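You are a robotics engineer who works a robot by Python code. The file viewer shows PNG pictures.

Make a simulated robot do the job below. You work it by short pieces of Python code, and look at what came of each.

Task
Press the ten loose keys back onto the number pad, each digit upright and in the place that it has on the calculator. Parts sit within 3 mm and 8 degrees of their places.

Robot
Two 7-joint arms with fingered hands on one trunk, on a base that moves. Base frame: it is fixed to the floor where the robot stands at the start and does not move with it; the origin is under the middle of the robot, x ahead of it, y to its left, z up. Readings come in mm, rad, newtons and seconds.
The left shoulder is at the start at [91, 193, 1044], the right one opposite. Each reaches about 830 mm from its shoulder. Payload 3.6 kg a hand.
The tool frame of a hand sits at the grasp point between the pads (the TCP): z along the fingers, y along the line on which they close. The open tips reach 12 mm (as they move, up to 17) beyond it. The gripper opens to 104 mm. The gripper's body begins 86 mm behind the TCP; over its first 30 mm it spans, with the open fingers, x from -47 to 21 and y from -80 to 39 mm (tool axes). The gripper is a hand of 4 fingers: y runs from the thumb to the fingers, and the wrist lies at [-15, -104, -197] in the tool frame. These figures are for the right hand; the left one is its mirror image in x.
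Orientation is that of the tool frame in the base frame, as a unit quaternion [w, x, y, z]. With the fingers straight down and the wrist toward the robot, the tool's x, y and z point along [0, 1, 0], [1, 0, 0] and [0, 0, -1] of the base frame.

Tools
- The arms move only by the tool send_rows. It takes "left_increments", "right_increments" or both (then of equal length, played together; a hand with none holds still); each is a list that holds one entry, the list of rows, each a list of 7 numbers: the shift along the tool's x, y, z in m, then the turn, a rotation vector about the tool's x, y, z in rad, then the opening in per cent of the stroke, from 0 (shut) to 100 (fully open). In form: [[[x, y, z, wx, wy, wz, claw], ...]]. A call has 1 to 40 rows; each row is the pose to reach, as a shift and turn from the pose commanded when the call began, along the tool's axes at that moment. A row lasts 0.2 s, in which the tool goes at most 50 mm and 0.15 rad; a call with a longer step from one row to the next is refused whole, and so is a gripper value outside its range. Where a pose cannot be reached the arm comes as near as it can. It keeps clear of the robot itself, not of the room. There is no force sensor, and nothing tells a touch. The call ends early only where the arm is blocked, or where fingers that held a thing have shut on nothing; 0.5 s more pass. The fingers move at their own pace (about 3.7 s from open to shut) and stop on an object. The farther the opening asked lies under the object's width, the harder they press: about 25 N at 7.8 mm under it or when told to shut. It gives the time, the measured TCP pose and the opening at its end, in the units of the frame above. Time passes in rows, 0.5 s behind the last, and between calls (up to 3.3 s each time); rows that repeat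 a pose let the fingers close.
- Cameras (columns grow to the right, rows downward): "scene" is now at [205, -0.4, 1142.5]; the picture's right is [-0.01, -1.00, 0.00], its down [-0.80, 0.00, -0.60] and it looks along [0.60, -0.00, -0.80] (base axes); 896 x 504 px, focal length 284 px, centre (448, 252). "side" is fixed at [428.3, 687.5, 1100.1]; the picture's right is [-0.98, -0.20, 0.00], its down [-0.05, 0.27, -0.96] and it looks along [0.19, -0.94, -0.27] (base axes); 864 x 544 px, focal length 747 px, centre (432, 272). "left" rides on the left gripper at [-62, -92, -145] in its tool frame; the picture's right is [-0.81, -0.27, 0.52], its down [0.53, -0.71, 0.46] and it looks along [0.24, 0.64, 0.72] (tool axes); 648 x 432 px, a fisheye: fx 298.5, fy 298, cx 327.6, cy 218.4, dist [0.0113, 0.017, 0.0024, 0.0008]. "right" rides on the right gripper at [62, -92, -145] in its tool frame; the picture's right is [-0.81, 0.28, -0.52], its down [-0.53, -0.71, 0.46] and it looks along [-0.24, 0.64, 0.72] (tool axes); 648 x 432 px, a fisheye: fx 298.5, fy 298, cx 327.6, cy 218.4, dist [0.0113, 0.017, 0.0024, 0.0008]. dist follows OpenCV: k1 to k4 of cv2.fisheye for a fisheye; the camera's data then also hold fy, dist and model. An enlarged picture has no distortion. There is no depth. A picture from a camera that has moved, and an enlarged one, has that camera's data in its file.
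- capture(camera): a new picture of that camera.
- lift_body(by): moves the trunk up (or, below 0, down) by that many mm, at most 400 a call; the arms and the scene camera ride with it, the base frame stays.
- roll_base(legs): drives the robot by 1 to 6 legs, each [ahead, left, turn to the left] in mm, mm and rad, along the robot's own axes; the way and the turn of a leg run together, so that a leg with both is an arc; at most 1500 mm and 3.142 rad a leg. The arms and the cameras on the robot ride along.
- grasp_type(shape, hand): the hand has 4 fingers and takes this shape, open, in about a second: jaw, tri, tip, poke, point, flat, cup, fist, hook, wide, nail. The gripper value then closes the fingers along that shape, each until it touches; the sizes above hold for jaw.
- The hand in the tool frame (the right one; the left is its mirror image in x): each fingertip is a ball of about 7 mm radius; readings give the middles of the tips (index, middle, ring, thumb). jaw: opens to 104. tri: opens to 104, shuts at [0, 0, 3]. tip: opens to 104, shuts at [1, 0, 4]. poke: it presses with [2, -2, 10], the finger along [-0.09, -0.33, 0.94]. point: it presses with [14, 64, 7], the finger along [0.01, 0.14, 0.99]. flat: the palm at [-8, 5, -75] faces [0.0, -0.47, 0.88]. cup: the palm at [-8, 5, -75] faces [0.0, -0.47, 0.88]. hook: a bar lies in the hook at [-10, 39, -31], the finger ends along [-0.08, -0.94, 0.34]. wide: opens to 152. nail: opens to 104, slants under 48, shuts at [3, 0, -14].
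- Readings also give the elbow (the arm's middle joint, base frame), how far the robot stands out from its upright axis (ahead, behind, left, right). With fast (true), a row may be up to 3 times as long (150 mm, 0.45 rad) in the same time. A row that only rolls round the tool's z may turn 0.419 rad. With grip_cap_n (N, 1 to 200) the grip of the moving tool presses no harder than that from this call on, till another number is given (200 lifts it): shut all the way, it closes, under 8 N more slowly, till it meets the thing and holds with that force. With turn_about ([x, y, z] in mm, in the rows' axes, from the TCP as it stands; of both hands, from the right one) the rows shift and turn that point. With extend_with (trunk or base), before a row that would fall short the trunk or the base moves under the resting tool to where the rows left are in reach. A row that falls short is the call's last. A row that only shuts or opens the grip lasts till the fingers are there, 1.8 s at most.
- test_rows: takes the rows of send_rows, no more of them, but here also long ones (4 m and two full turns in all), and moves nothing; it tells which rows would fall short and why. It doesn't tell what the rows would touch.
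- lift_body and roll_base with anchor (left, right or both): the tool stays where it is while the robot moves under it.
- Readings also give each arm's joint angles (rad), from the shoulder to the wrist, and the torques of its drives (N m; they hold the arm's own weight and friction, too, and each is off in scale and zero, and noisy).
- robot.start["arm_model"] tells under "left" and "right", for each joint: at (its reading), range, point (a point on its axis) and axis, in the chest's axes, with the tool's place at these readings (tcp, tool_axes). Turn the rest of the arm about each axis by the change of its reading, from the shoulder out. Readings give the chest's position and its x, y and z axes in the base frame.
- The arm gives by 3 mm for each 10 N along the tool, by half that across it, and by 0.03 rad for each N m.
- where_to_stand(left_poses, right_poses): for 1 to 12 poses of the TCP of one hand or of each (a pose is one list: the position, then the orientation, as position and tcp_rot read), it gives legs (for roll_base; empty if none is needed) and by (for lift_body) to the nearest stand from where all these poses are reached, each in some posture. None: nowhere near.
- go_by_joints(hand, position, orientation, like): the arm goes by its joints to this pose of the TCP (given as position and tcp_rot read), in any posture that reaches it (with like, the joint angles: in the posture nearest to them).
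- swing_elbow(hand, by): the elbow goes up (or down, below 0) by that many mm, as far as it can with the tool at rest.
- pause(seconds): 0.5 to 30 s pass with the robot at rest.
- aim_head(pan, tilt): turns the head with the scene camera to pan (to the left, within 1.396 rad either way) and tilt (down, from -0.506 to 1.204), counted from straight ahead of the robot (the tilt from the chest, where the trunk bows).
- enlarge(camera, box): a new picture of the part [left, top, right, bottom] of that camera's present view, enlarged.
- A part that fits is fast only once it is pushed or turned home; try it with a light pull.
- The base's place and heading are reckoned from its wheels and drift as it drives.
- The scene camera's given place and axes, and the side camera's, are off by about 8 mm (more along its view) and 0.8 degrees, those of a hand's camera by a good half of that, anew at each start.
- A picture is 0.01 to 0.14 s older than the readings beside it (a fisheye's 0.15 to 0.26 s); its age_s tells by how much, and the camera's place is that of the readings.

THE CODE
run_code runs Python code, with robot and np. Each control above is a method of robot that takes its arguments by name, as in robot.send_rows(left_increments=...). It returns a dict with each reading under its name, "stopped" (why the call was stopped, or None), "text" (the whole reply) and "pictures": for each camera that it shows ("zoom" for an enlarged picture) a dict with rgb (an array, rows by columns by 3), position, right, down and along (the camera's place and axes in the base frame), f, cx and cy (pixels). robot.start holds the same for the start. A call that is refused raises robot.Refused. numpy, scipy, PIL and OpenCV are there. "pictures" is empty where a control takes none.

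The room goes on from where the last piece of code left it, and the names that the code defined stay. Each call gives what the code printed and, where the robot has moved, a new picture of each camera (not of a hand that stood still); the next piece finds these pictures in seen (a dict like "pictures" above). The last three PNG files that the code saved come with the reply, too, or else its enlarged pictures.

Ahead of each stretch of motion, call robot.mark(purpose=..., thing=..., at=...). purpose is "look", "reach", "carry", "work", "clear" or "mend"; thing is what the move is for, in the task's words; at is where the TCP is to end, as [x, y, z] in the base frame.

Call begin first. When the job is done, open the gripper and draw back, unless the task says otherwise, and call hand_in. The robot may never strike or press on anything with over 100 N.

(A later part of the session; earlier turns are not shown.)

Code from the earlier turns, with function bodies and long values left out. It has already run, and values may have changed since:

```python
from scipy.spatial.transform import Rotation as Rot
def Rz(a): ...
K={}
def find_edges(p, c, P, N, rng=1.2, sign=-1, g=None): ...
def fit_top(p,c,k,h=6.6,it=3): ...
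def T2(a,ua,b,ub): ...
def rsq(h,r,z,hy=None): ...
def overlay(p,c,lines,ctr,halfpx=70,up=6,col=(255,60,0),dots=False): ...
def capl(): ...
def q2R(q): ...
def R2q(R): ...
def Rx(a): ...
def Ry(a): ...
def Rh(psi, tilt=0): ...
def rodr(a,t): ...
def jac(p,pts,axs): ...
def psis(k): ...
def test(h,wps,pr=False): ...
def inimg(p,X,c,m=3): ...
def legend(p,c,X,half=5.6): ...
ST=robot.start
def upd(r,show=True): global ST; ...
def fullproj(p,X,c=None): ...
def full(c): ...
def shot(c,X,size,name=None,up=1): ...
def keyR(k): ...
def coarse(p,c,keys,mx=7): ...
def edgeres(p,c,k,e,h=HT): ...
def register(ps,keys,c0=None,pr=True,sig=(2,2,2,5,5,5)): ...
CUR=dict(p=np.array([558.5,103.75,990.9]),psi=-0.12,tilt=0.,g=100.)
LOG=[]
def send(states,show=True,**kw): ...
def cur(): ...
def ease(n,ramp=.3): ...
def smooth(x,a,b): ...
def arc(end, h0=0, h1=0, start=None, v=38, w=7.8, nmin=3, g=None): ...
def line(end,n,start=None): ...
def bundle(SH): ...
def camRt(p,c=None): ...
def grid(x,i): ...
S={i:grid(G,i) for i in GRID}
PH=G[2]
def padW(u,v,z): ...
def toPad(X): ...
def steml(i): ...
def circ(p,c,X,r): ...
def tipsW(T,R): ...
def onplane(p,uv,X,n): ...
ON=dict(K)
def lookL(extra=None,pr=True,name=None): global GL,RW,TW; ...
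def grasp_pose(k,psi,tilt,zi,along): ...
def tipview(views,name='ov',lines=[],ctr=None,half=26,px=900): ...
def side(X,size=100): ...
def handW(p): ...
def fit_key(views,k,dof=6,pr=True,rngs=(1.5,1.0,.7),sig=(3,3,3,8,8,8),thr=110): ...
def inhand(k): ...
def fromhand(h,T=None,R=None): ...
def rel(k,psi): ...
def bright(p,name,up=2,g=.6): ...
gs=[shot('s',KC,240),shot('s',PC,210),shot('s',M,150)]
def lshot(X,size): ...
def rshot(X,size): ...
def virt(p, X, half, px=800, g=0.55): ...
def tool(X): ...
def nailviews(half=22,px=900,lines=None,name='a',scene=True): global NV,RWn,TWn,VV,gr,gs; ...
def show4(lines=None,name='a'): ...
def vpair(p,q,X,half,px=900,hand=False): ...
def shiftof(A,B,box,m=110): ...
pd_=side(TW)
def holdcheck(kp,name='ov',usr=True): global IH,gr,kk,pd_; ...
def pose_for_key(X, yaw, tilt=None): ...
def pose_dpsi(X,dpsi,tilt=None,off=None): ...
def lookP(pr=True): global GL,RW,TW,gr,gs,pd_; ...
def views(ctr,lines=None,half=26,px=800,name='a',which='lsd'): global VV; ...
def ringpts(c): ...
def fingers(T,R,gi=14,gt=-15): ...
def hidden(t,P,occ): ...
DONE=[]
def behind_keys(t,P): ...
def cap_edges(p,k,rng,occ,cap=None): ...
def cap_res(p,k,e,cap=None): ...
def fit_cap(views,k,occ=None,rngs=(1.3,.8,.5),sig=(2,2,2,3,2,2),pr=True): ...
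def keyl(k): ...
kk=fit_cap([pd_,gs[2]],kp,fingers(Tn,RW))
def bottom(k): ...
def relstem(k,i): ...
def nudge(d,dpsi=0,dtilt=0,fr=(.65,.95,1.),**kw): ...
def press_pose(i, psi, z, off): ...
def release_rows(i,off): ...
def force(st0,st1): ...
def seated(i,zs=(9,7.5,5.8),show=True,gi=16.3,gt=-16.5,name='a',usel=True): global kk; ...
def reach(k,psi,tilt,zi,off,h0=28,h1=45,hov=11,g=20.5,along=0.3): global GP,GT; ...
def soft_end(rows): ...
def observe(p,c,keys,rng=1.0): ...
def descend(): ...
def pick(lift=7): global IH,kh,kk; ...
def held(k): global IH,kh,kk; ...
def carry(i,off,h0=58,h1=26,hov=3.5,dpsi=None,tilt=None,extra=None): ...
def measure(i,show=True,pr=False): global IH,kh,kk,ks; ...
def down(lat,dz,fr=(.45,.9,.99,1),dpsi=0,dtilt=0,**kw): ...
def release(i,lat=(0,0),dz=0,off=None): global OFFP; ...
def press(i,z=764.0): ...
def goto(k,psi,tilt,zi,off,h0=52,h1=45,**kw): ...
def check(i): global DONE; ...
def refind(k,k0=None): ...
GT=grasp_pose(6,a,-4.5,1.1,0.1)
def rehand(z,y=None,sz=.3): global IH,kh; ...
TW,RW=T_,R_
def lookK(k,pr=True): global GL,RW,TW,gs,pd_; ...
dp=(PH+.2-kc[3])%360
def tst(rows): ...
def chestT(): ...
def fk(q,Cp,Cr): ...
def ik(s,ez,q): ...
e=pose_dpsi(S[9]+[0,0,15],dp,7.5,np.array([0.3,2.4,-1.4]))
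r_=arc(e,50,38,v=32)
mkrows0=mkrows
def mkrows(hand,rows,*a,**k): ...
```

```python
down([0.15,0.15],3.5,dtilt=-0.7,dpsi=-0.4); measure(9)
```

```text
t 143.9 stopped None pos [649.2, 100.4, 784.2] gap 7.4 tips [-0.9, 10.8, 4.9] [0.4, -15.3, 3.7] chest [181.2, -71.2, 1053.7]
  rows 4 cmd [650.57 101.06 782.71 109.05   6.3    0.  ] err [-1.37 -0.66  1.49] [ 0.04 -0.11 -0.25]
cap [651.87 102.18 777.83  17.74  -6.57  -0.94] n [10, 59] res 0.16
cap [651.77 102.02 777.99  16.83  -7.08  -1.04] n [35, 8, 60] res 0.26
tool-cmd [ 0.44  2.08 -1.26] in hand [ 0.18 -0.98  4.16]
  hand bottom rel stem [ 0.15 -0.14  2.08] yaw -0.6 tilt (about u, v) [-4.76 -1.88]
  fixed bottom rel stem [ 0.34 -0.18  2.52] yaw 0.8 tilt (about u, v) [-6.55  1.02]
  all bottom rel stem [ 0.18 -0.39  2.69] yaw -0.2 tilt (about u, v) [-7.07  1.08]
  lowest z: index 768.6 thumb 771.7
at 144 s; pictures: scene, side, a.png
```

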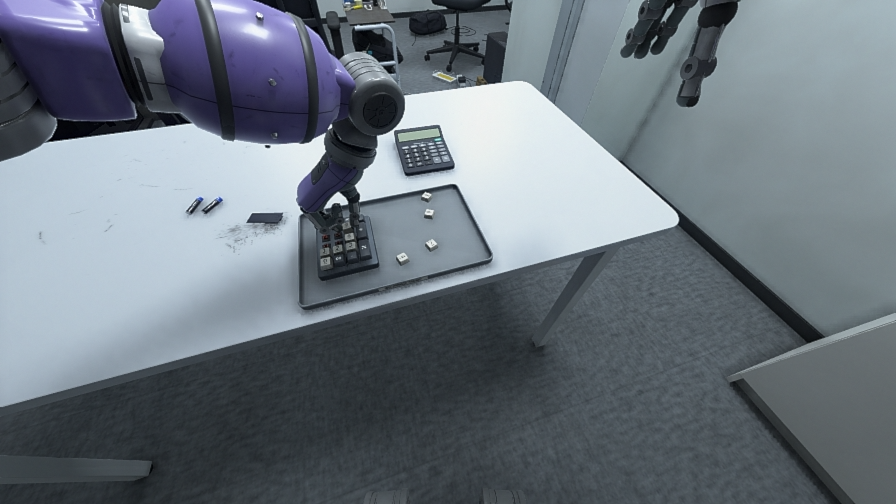

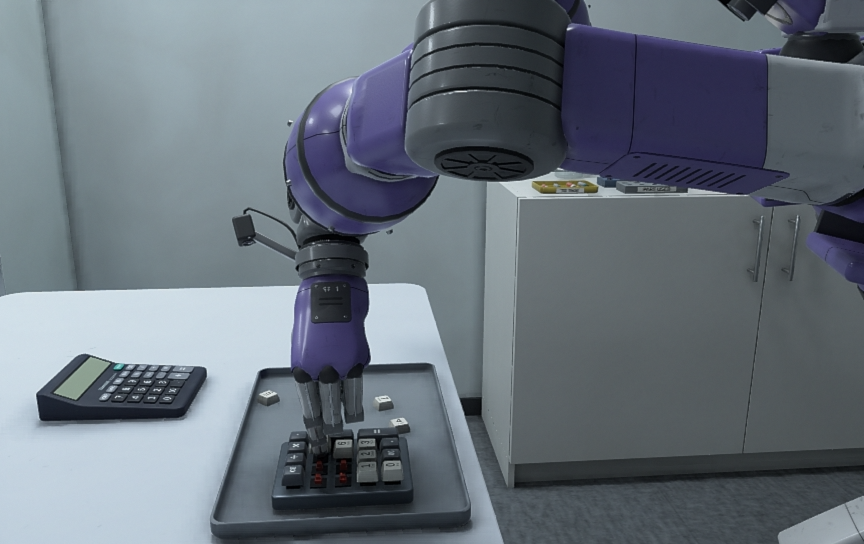

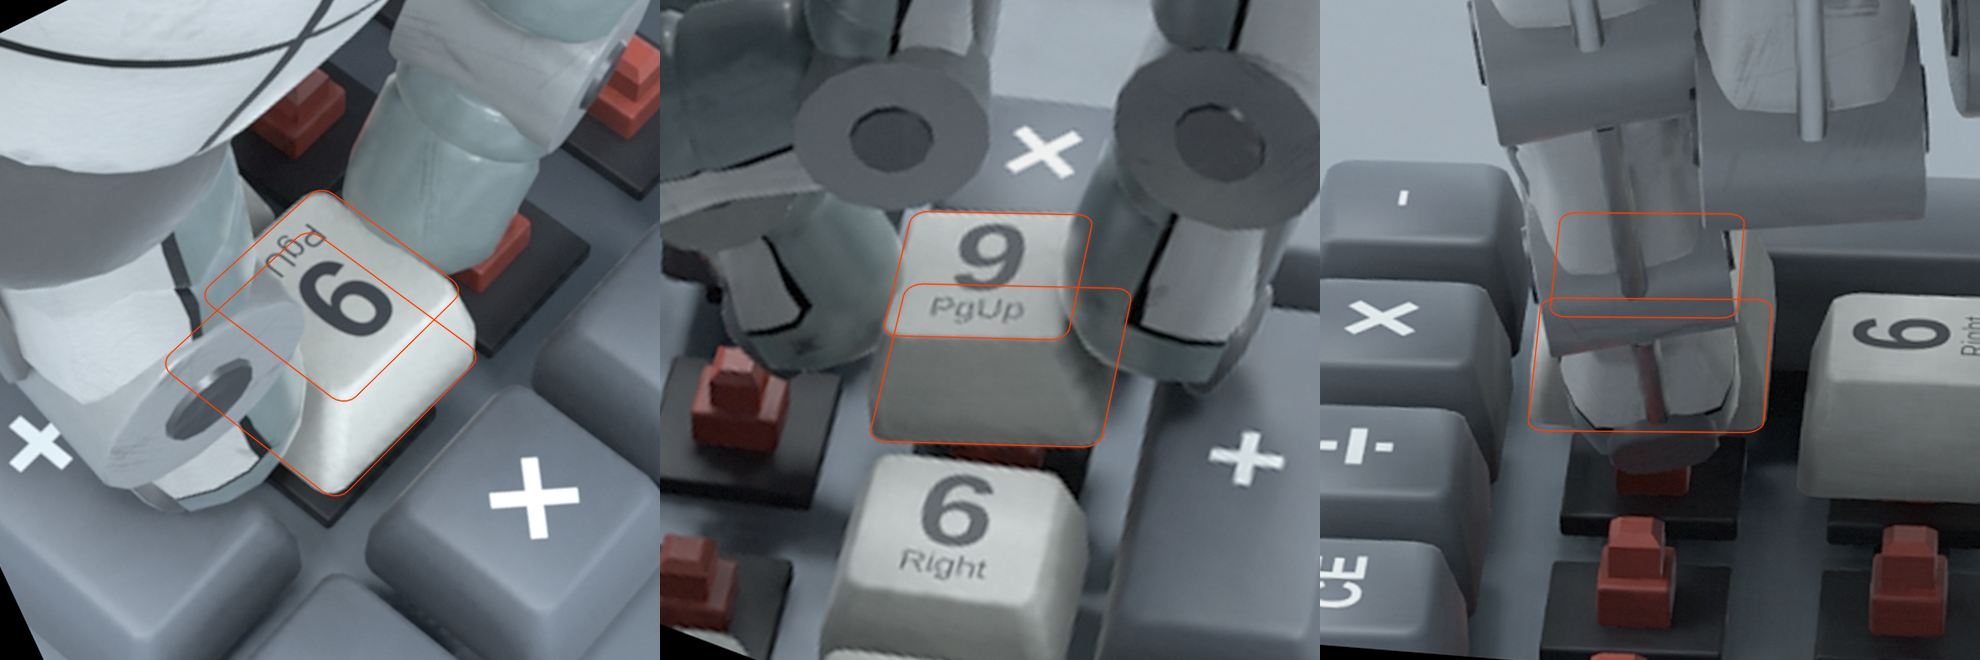

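```python
release(9,(-0.2,0.05),0.55)
```

```text
t 147.0 stopped None pos [654.5, 82.8, 793.4] gap 17.4 tips [-0.2, 16.0, 4.5] [0.1, -18.4, 2.7] chest [181.3, -71.3, 1053.7]
  rows 10 cmd [656.19  83.65 792.12 109.05   8.    17.5 ] err [-1.69 -0.85  1.28] [ 0.18  0.19 -0.25]
key 9 score 99 bottom rel stem [-0.01 -0.22 -2.66] top z 772.71 yaw 0.1 tilt [-0.5   0.69] tool-cmd [ 0.26  2.89 -0.92]
at 147 s; pictures: scene, left, side, a.png
```

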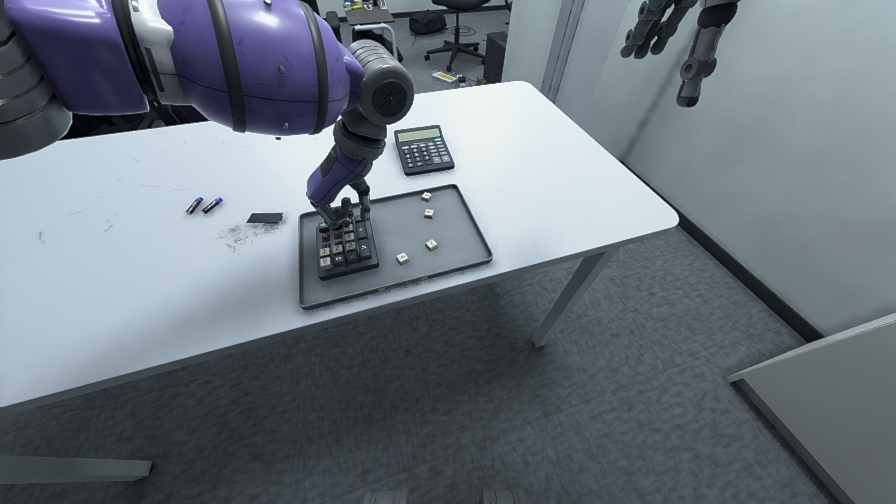

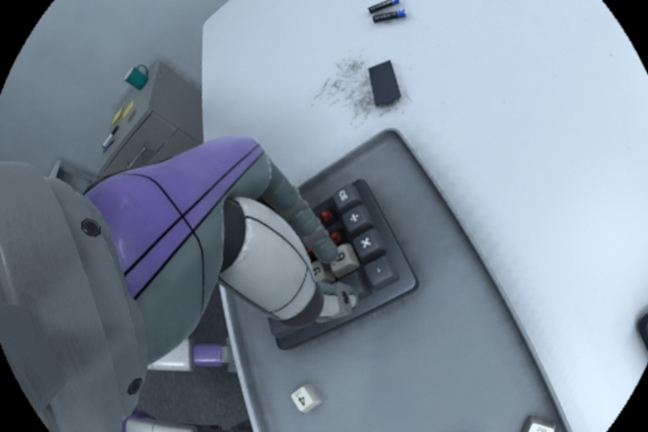

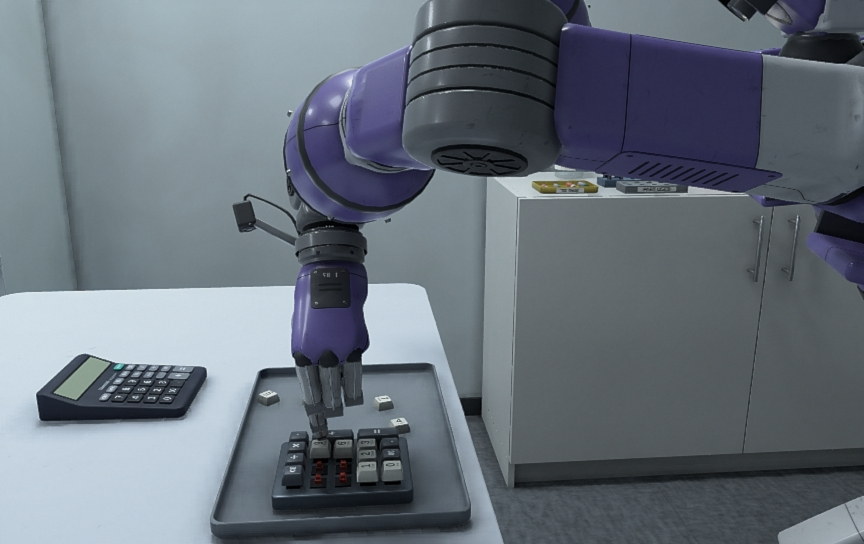

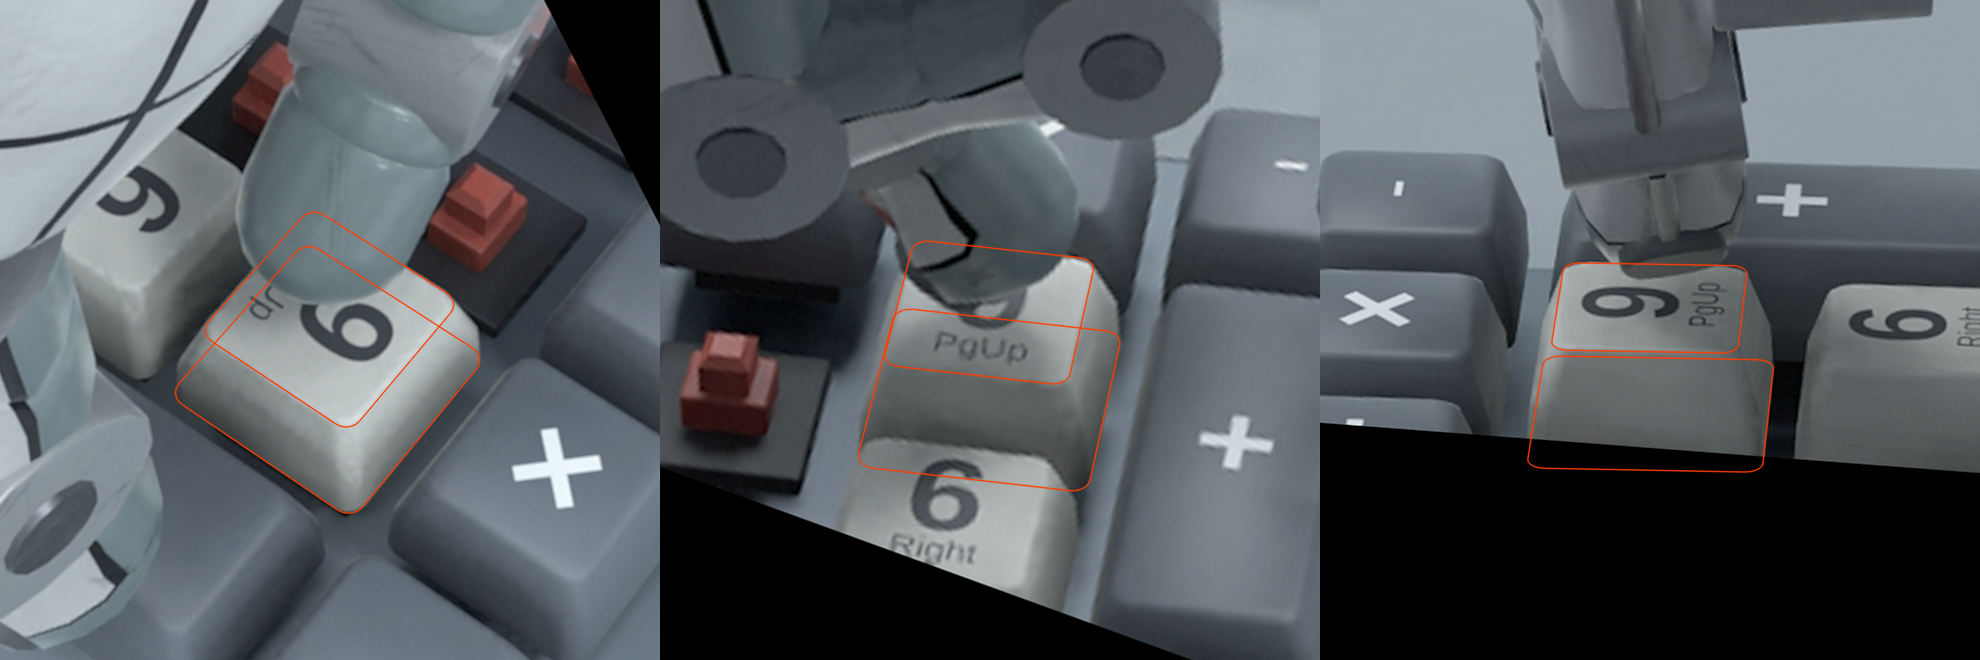

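```python
if press(9):
    goto(8,psis(8)[0],-3.6,1.1,np.array([-1.5,1.6,-1.6]),h0=55,h1=42)
    check(9)
    views(K[8][:3],keyl(K[8]),px=660,half=34)
```

```text
t 148.1 stopped None pos [655.5, 85.7, 784.7] gap 17.6 tips [-0.2, 14.8, 4.0] [0.0, -17.4, 3.2] chest [179.3, -69.7, 1053.6]
  rows 5 cmd [656.19  83.65 778.62 109.05   8.    17.5 ] err [-0.69  2.05  6.08] [ 0.55  0.04 -0.01]
Traceback (most recent call last):
  File "code93", line 1, in <module>
    if press(9):
       ~~~~~^^^
  File "code57", line 5, in press
    send(line(e,4)+[e]);print('force',force(st0,ST)[0])
                                      ~~~~~^^^^^^^^
  File "code45", line 3, in force
    q=np.array(st1['left_joint angles']);p,R,pts,axs=fk('left',q,np.array(st1['chest position']),np.array(st1['chest axes']).T)
                                                     ~~^^^^^^^^^^^^^^^^^^^^^^^^^^^^^^^^^^^^^^^^^^^^^^^^^^^^^^^^^^^^^^^^^^^^^^^^
TypeError: fk() takes 3 positional arguments but 4 were given
at 148 s; pictures: scene, left, side
```

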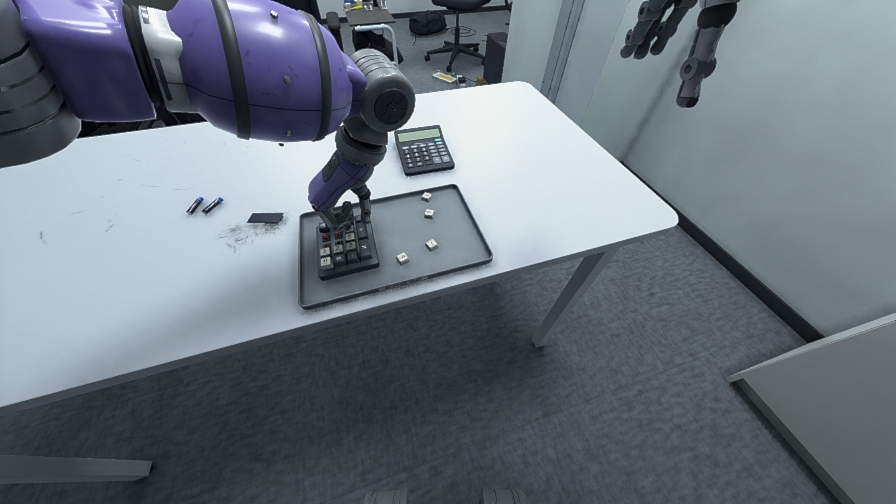

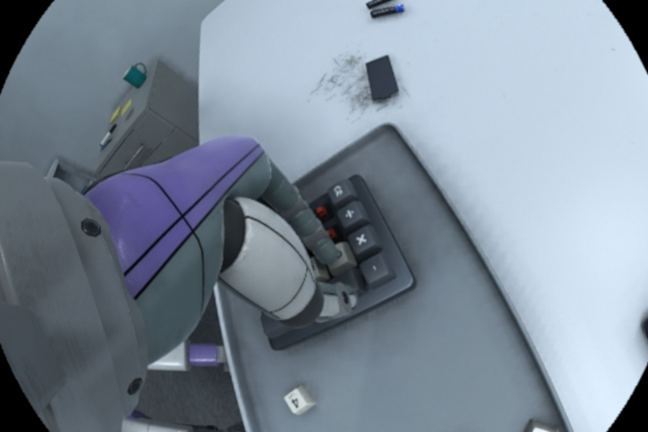

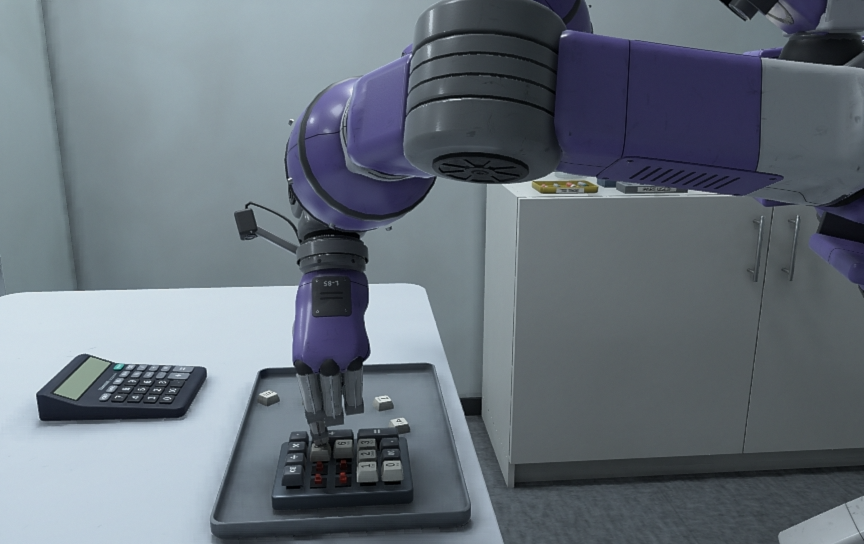

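```python
import dis,types
mine={'P','AX','am','e','e2','R','p','pts','c','q0','q','Rr','ps','d','h0','h1','w','n','tl','sig','j','k','f','Cp','Cr','rows','ez','mx','s','el','r1','r2','r_','dp','kc','ik','fk','tst','T_','R_','chestT','tipsR'}
def gl(co):
    o={i.argval for i in dis.get_instructions(co) if i.opname=='LOAD_GLOBAL'}
    for x in co.co_consts:
        if isinstance(x,types.CodeType): o|=gl(x)
    return o
for nm,fn in list(globals().items()):
    if isinstance(fn,types.FunctionType) and fn.__code__.co_filename.startswith('code'):
        u=gl(fn.__code__)&mine
        if u: print(nm,fn.__code__.co_filename,u)
def fk(h,q,Cp,Cr):
    m=robot.start['arm_model'][h];A=m['axis']/np.linalg.norm(m['axis'],axis=1)[:,None]
    R=np.eye(3);t=np.zeros(3);pts=[];axs=[]
    for j in range(7):
        pts.append(R@m['point'][j]+t);axs.append(R@A[j])
        Rj=Rot.from_rotvec(A[j]*(q[j]-m['at'][j])).as_matrix()
        t=t+R@(m['point'][j]-Rj@m['point'][j]);R=R@Rj
    U,_,V=np.linalg.svd(m['tool_axes'].T)
    return Cp+Cr@(R@m['tcp']+t),Cr@R@(U@V),Cp+np.array(pts)@Cr.T,np.array(axs)@Cr.T
print('force',force(LOG[-2][1],LOG[-1][1])[0])
seated(9,(3.6,4.8),name='p')
if kk[2]<769.95: DONE.append(9);ON[9]=np.r_[S[9][:2],771.52,PH+.2]
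print(DONE)
```

```text
fk code86 {'AX', 'am'}
ik code87 {'Cr', 'Cp', 'fk'}
force code45 {'fk'}
force [-1.32  3.58 11.68]
key 9 score 81 bottom rel stem [ 0.05 -0.18 -5.9 ] top z 769.48 yaw -0.2 tilt [-0.28  0.75] tool-cmd [0.01 3.2  4.12]
[1, 0, 6, 3, 2, 9]
at 148 s; pictures: p.png
```

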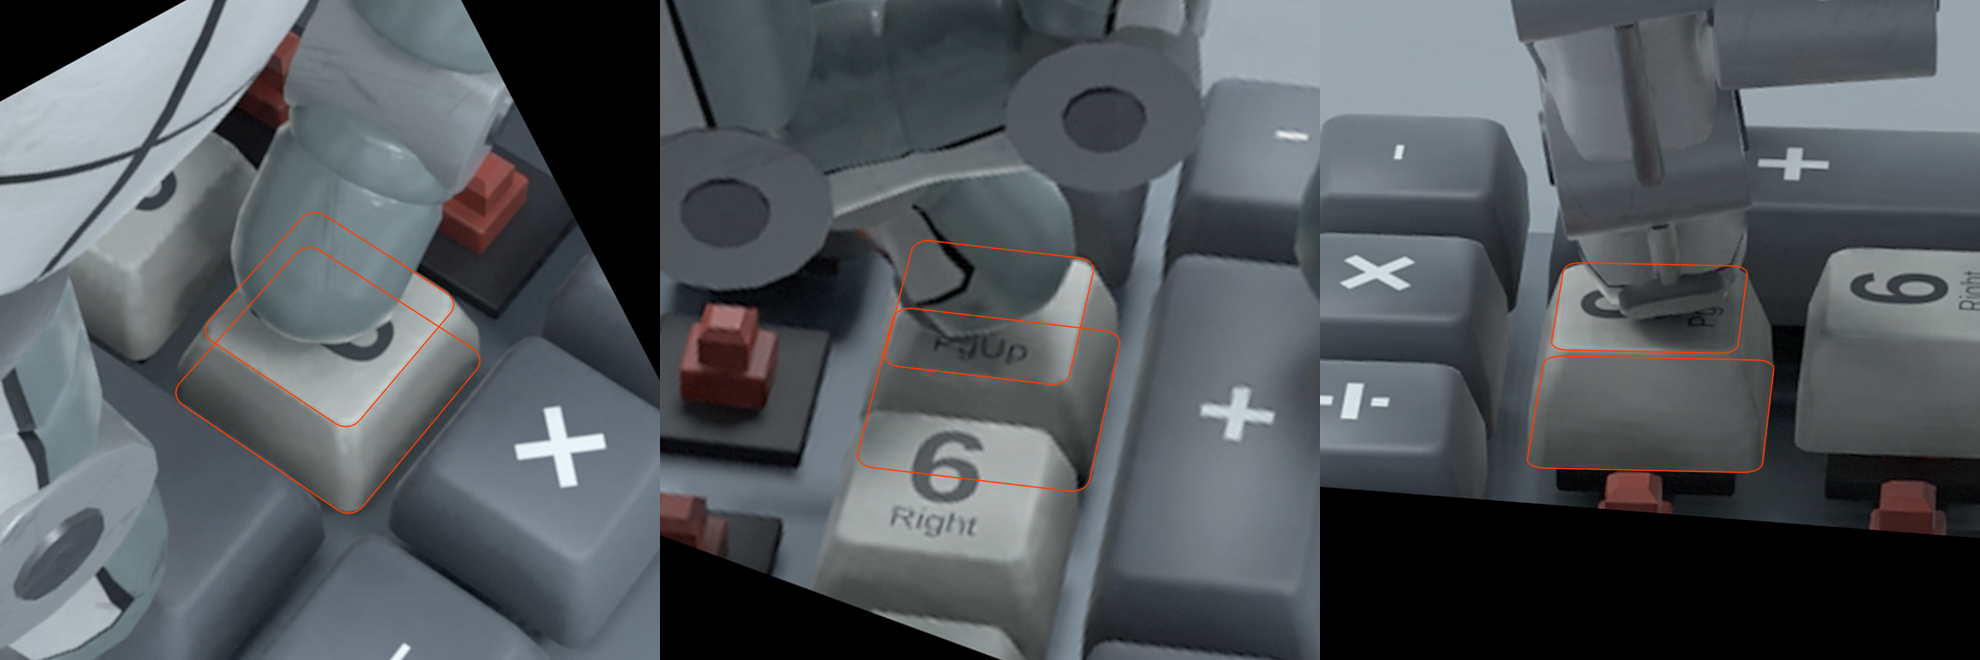

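```python
goto(8,psis(8)[0],-3.6,1.1,np.array([-1.5,1.6,-1.6]),h0=55,h1=42)
check(9)
views(K[8][:3],keyl(K[8]),px=660,half=34)
```

```text
22 rows, lowest over the pad 803.5132417329642 every row is in reach
t 152.7 stopped None pos [710.7, -39.9, 768.6] gap 18.2 tips [0.2, 17.2, 4.7] [0.3, -18.4, 3.4] chest [181.7, -70.9, 1054.8]
  rows 22 cmd [712.91 -40.84 768.34 -13.    -3.6   20.5 ] err [-2.21  0.94  0.26] [ 0.38  0.37 -0.31]
tool minus cmd [-1.78  1.94 -1.5 ] rot [ 0.19  0.4  -0.22]
closed tips rel key [14.53  0.41 12.09] [-14.68   0.13  11.38]
cap [651.72 101.08 771.52  17.03  -0.15  -0.14] n [87, 78] res 0.39
key 9 rests at [ 0.06 -0.14 -3.85] top z 771.52 yaw 0.0
at 153 s; pictures: scene, left, side, a.png
```

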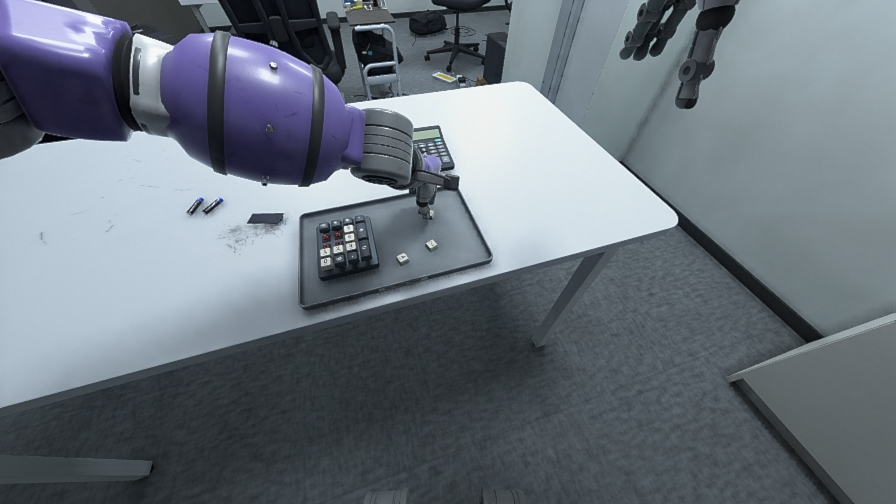

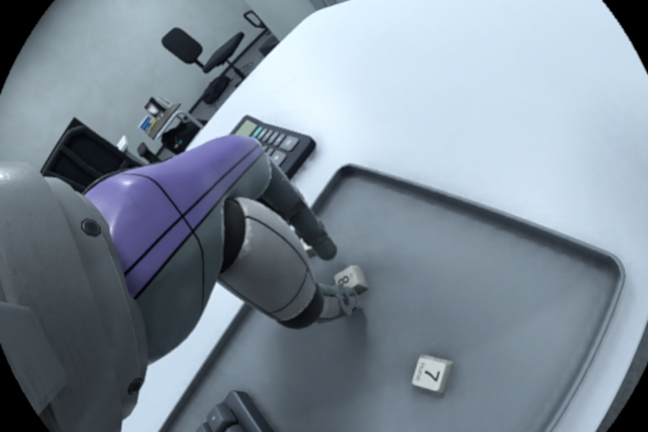

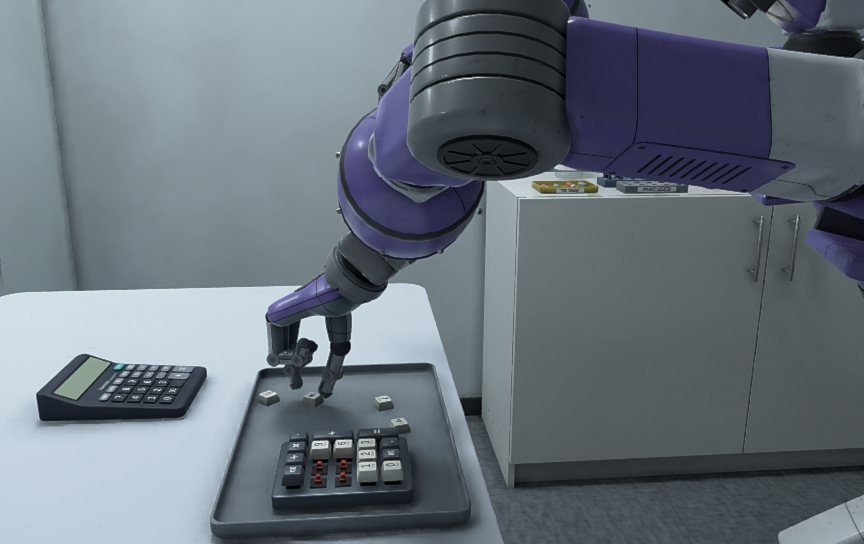

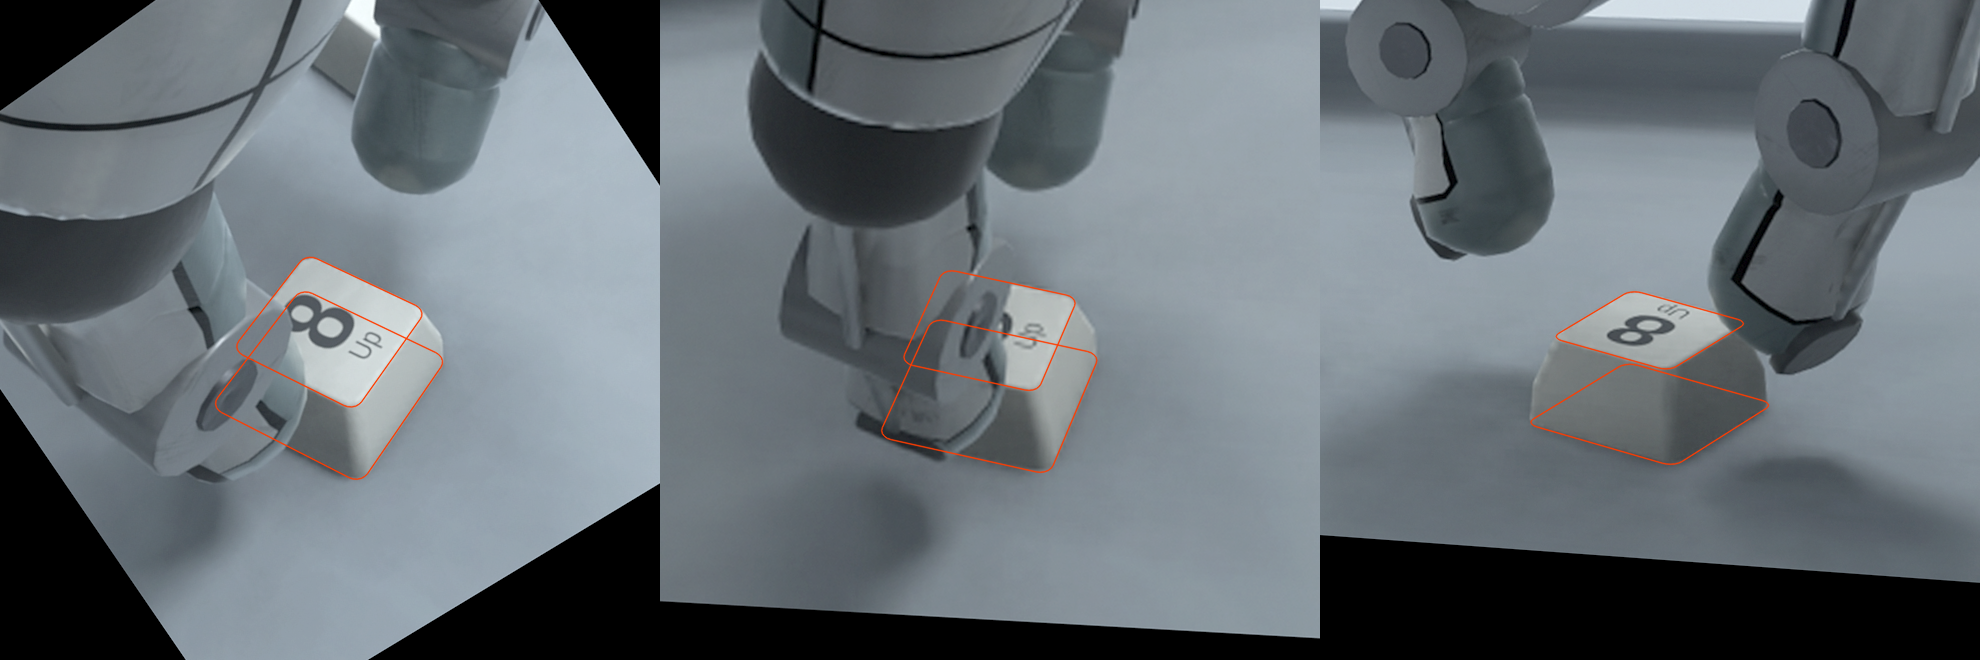

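```python
SV=[(pd_,TW.copy(),RW.copy(),cur())]
GT[2]+=0.25; descend(); GT[2]-=0.25
lookK(8,True); rel(K[8],CUR['psi']); print(GT-TW)
SV.append((pd_,TW.copy(),RW.copy(),cur()))
views(K[8][:3]-[0,0,3],keyl(K[8]),px=660,half=34)
```

```text
t 153.8 stopped None pos [711.5, -42.6, 757.5] gap 18.2 tips [0.2, 17.2, 4.7] [0.3, -18.4, 3.4] chest [181.7, -70.8, 1054.7]
  rows 5 cmd [713.2  -41.17 757.49 -13.    -3.6   20.5 ] err [-1.7  -1.43  0.01] [ 0.36  0.21 -0.31]
l reg [ -4.83   1.62   2.76 -10.82   2.52   7.82] bias 0.06 rms 0.44 [([], [8, 7]), ([], [8]), (['div', 'x', '-', '+'], [9]), ([], [7])]
tool minus cmd [-1.66  1.2  -1.63] rot [ 0.17  0.38 -0.1 ]
s reg [-2.74 -1.16 -5.16  9.71  7.81 -2.96] bias 0.27 rms 0.34 [(['CE', 'div', 'x', '-', '+', '=', '00', '.'], [1, 0, 6, 3, 2, 9]), ([], [8, 7]), ([], [8])]
closed tips rel key [15.17 -0.51  1.11] [-14.04  -0.86   0.38]
[-0.13  0.73 -0.12]
at 154 s; pictures: scene, left, side, a.png
```

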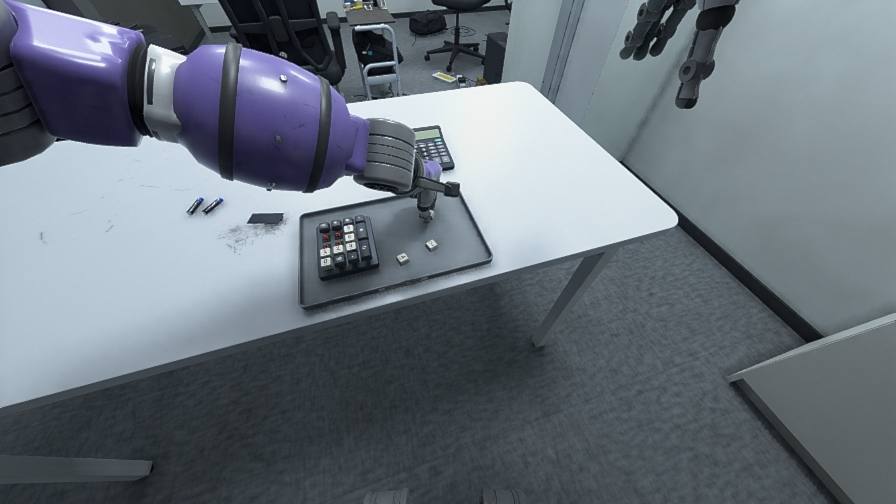

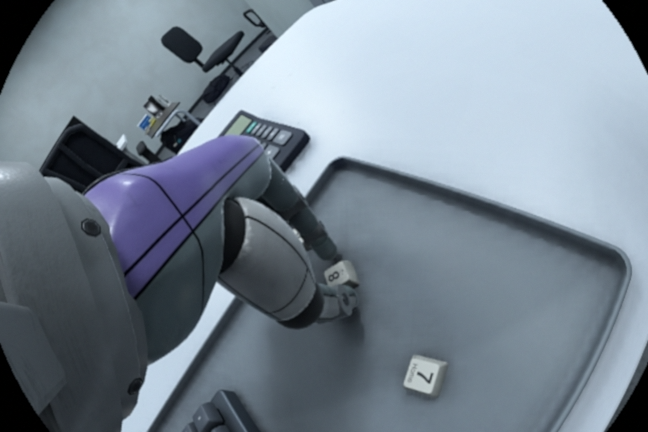

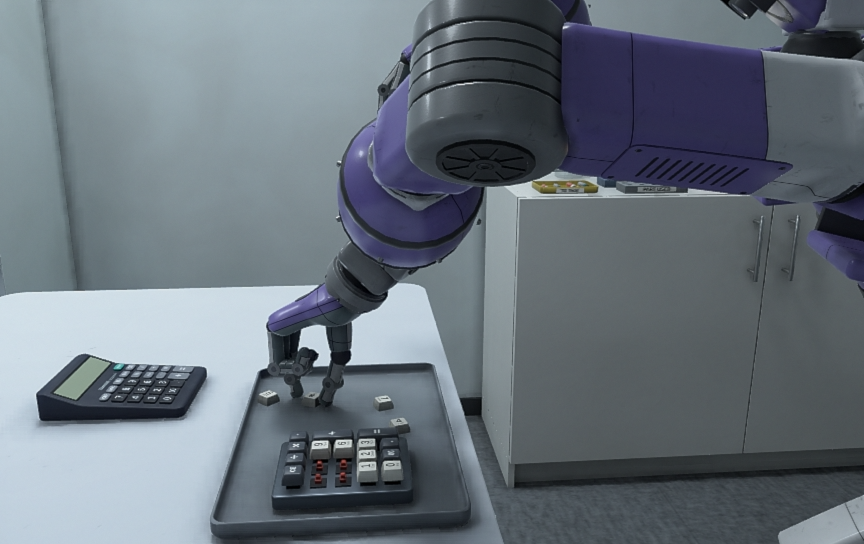

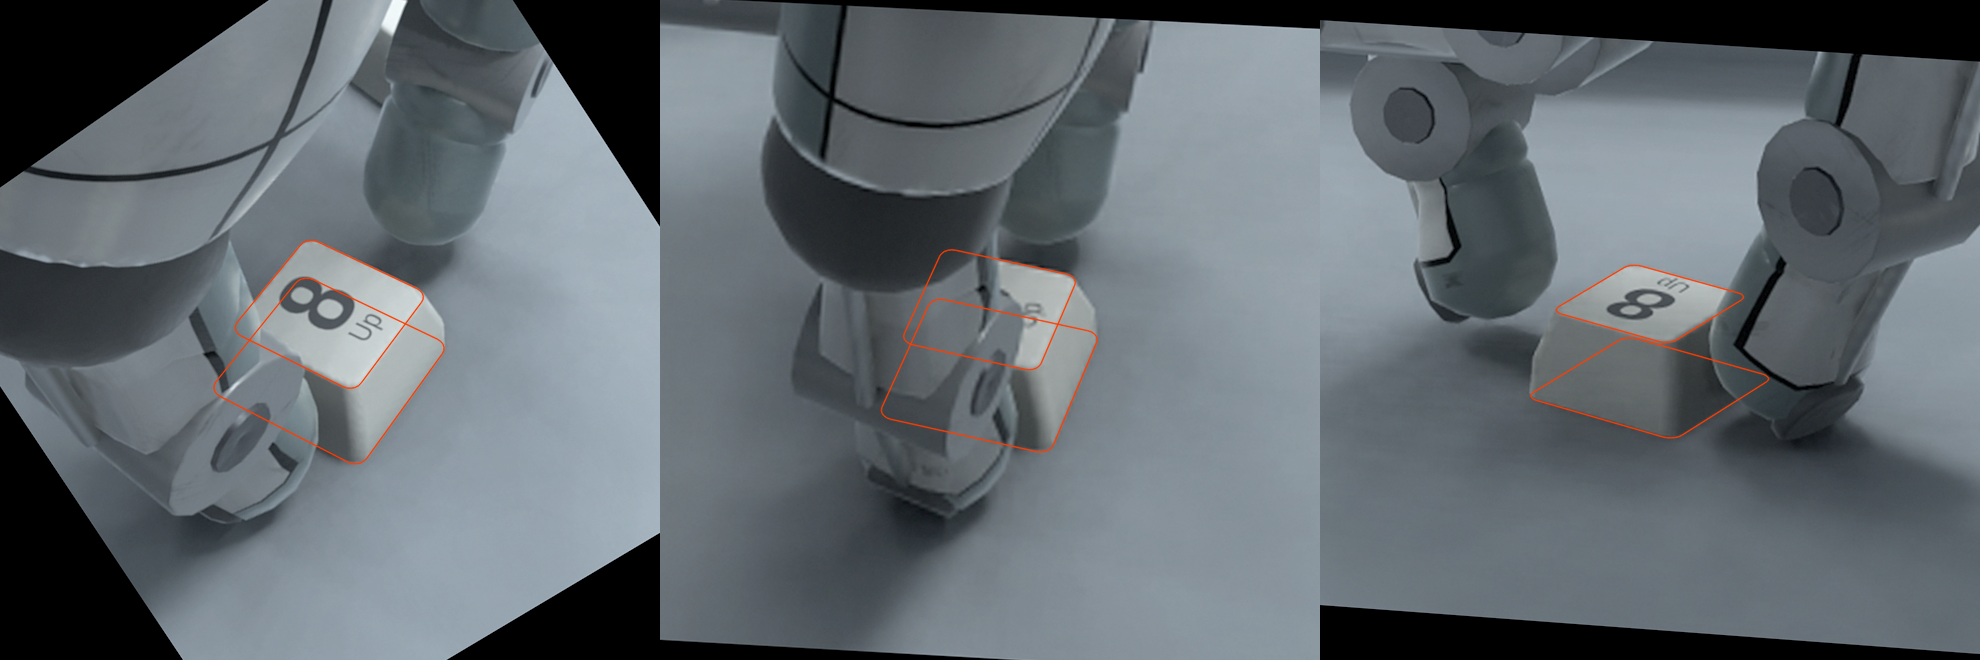

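```python
SV.append((gs[2],TW.copy(),RW.copy(),cur()))
pick()
```

```text
t 155.6 stopped None pos [711.2, -40.5, 763.9] gap 10.6 tips [-1.1, 12.5, 4.8] [0.3, -16.4, 3.1] chest [181.8, -70.8, 1054.7]
  rows 7 cmd [713.07 -40.44 764.37 -13.    -3.6    0.  ] err [-1.87 -0.06 -0.47] [ 0.45  0.29 -0.15]
tool minus cmd [-1.6   1.5  -3.01] rot [ 0.06  0.56 -0.1 ]
planned in hand [-0.01 -0.31  4.06]
score 52 key [711.85 -39.58 758.38  74.24  -0.92  -2.5 ] in hand [-0.53  0.36  3.  ]
closed tips rel key [14.27  0.71 -0.14] [-14.94   0.36  -0.79]
at 156 s; pictures: scene, left, side, a.png
```

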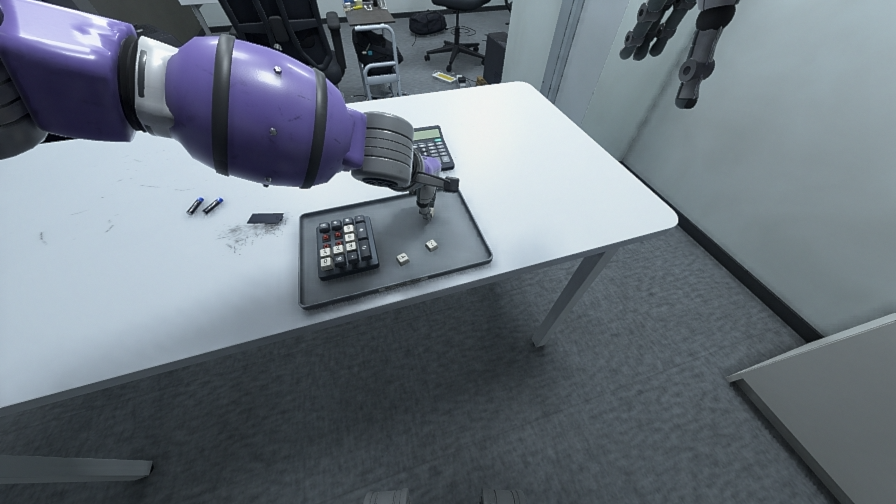

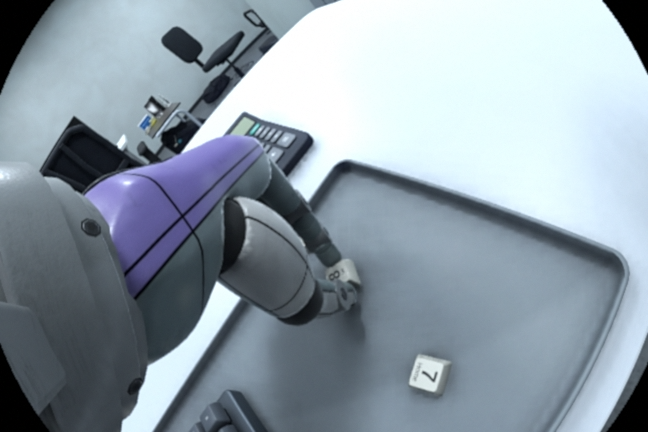

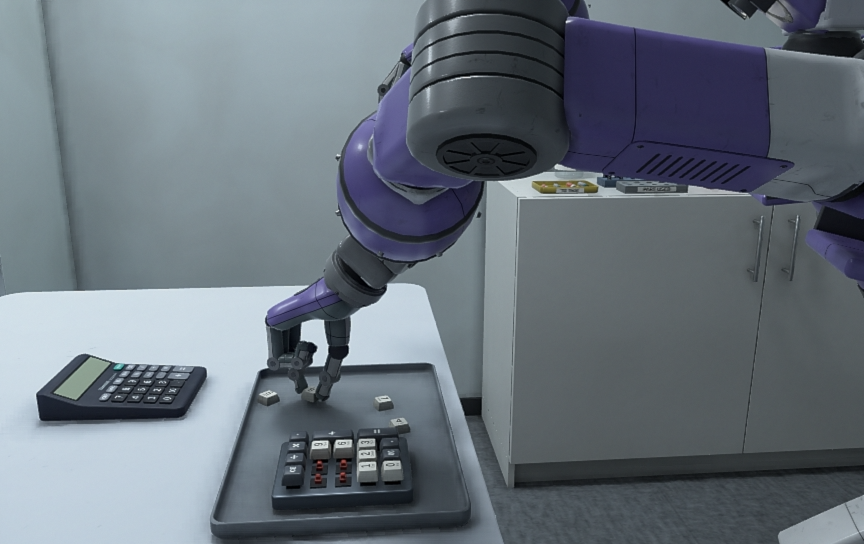

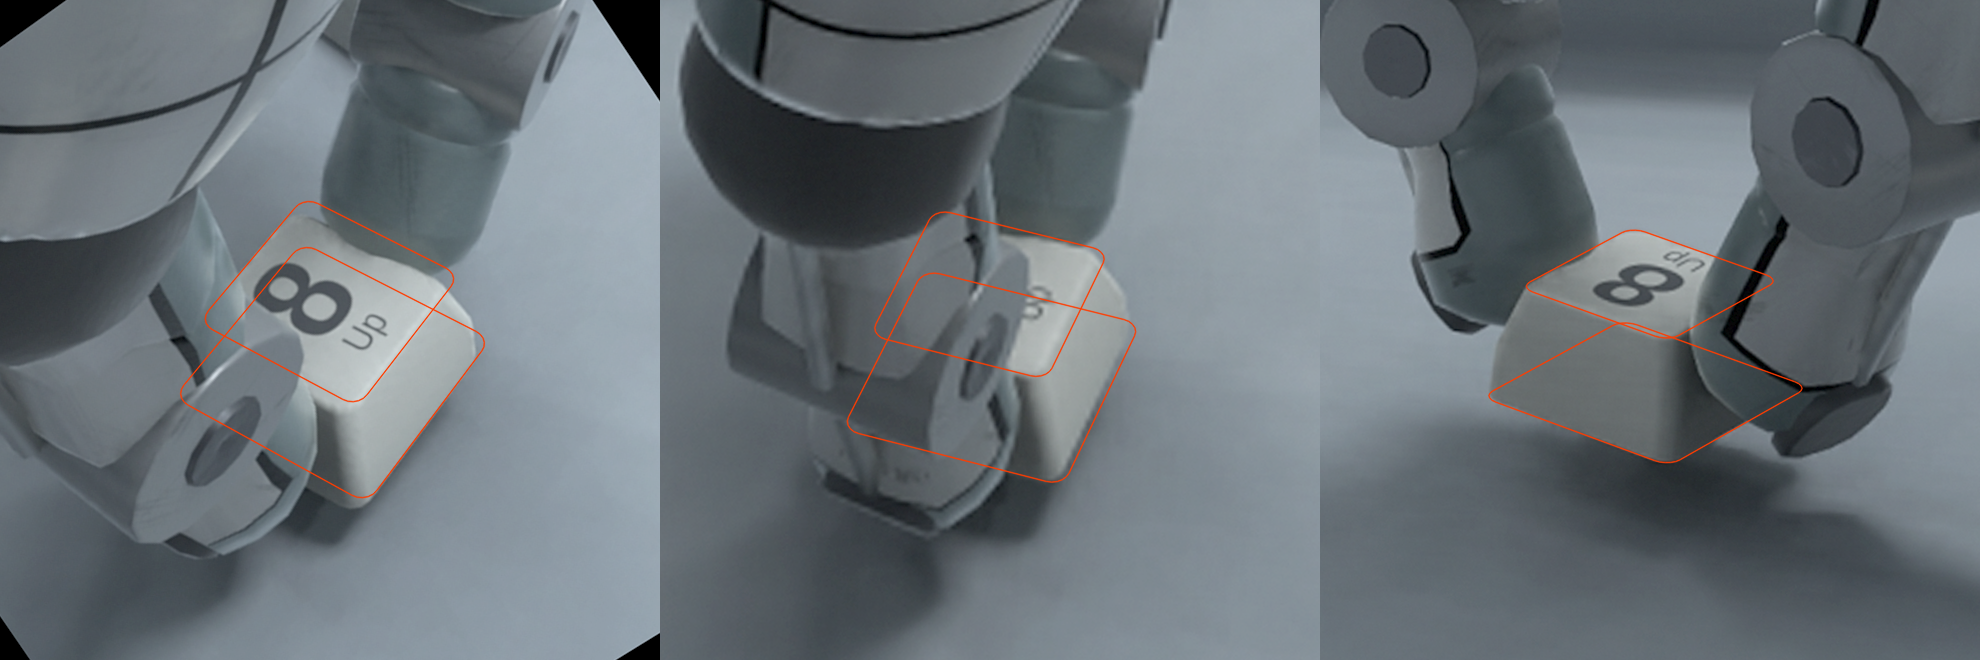

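```python
rehand(4.35)
carry(8,np.array([-1.3,3.1,-1.3]),h0=50,h1=38,hov=5.0,tilt=-6.0)
```

```text
in hand [-0.19 -0.52  3.9 ] [711.12 -39.06 757.44  74.02  -1.28  -3.44] 34
14 rows, lowest over the pad 803.7045111247916 every row is in reach
t 158.7 stopped None pos [646.8, 117.7, 786.6] gap 10.6 tips [-1.1, 12.5, 4.8] [0.3, -16.4, 3.1] chest [181.6, -70.8, 1055.2]
  rows 14 cmd [646.76 119.12 785.61 -69.84  -6.     0.  ] err [ 0.04 -1.42  0.99] [0.01 0.26 0.02]
cap [645.35 122.77 780.56  16.12  -7.41   0.03] n [10, 51] res 0.23
cap [645.28 122.74 780.63  16.56  -7.14   0.26] n [40, 10, 51] res 0.33
tool-cmd [-1.03  3.03 -1.81] in hand [ 0.01 -0.99  3.67]
  hand bottom rel stem [-0.06 -0.26  4.81] yaw -0.8 tilt (about u, v) [-9.6  2.9]
  fixed bottom rel stem [-0.08  0.25  5.26] yaw -0.9 tilt (about u, v) [-7.08  2.2 ]
  all bottom rel stem [-0.18  0.29  5.32] yaw -0.4 tilt (about u, v) [-6.75  2.33]
  lowest z: index 774.2 thumb 770.9
at 159 s; pictures: scene, left, side, a.png
```

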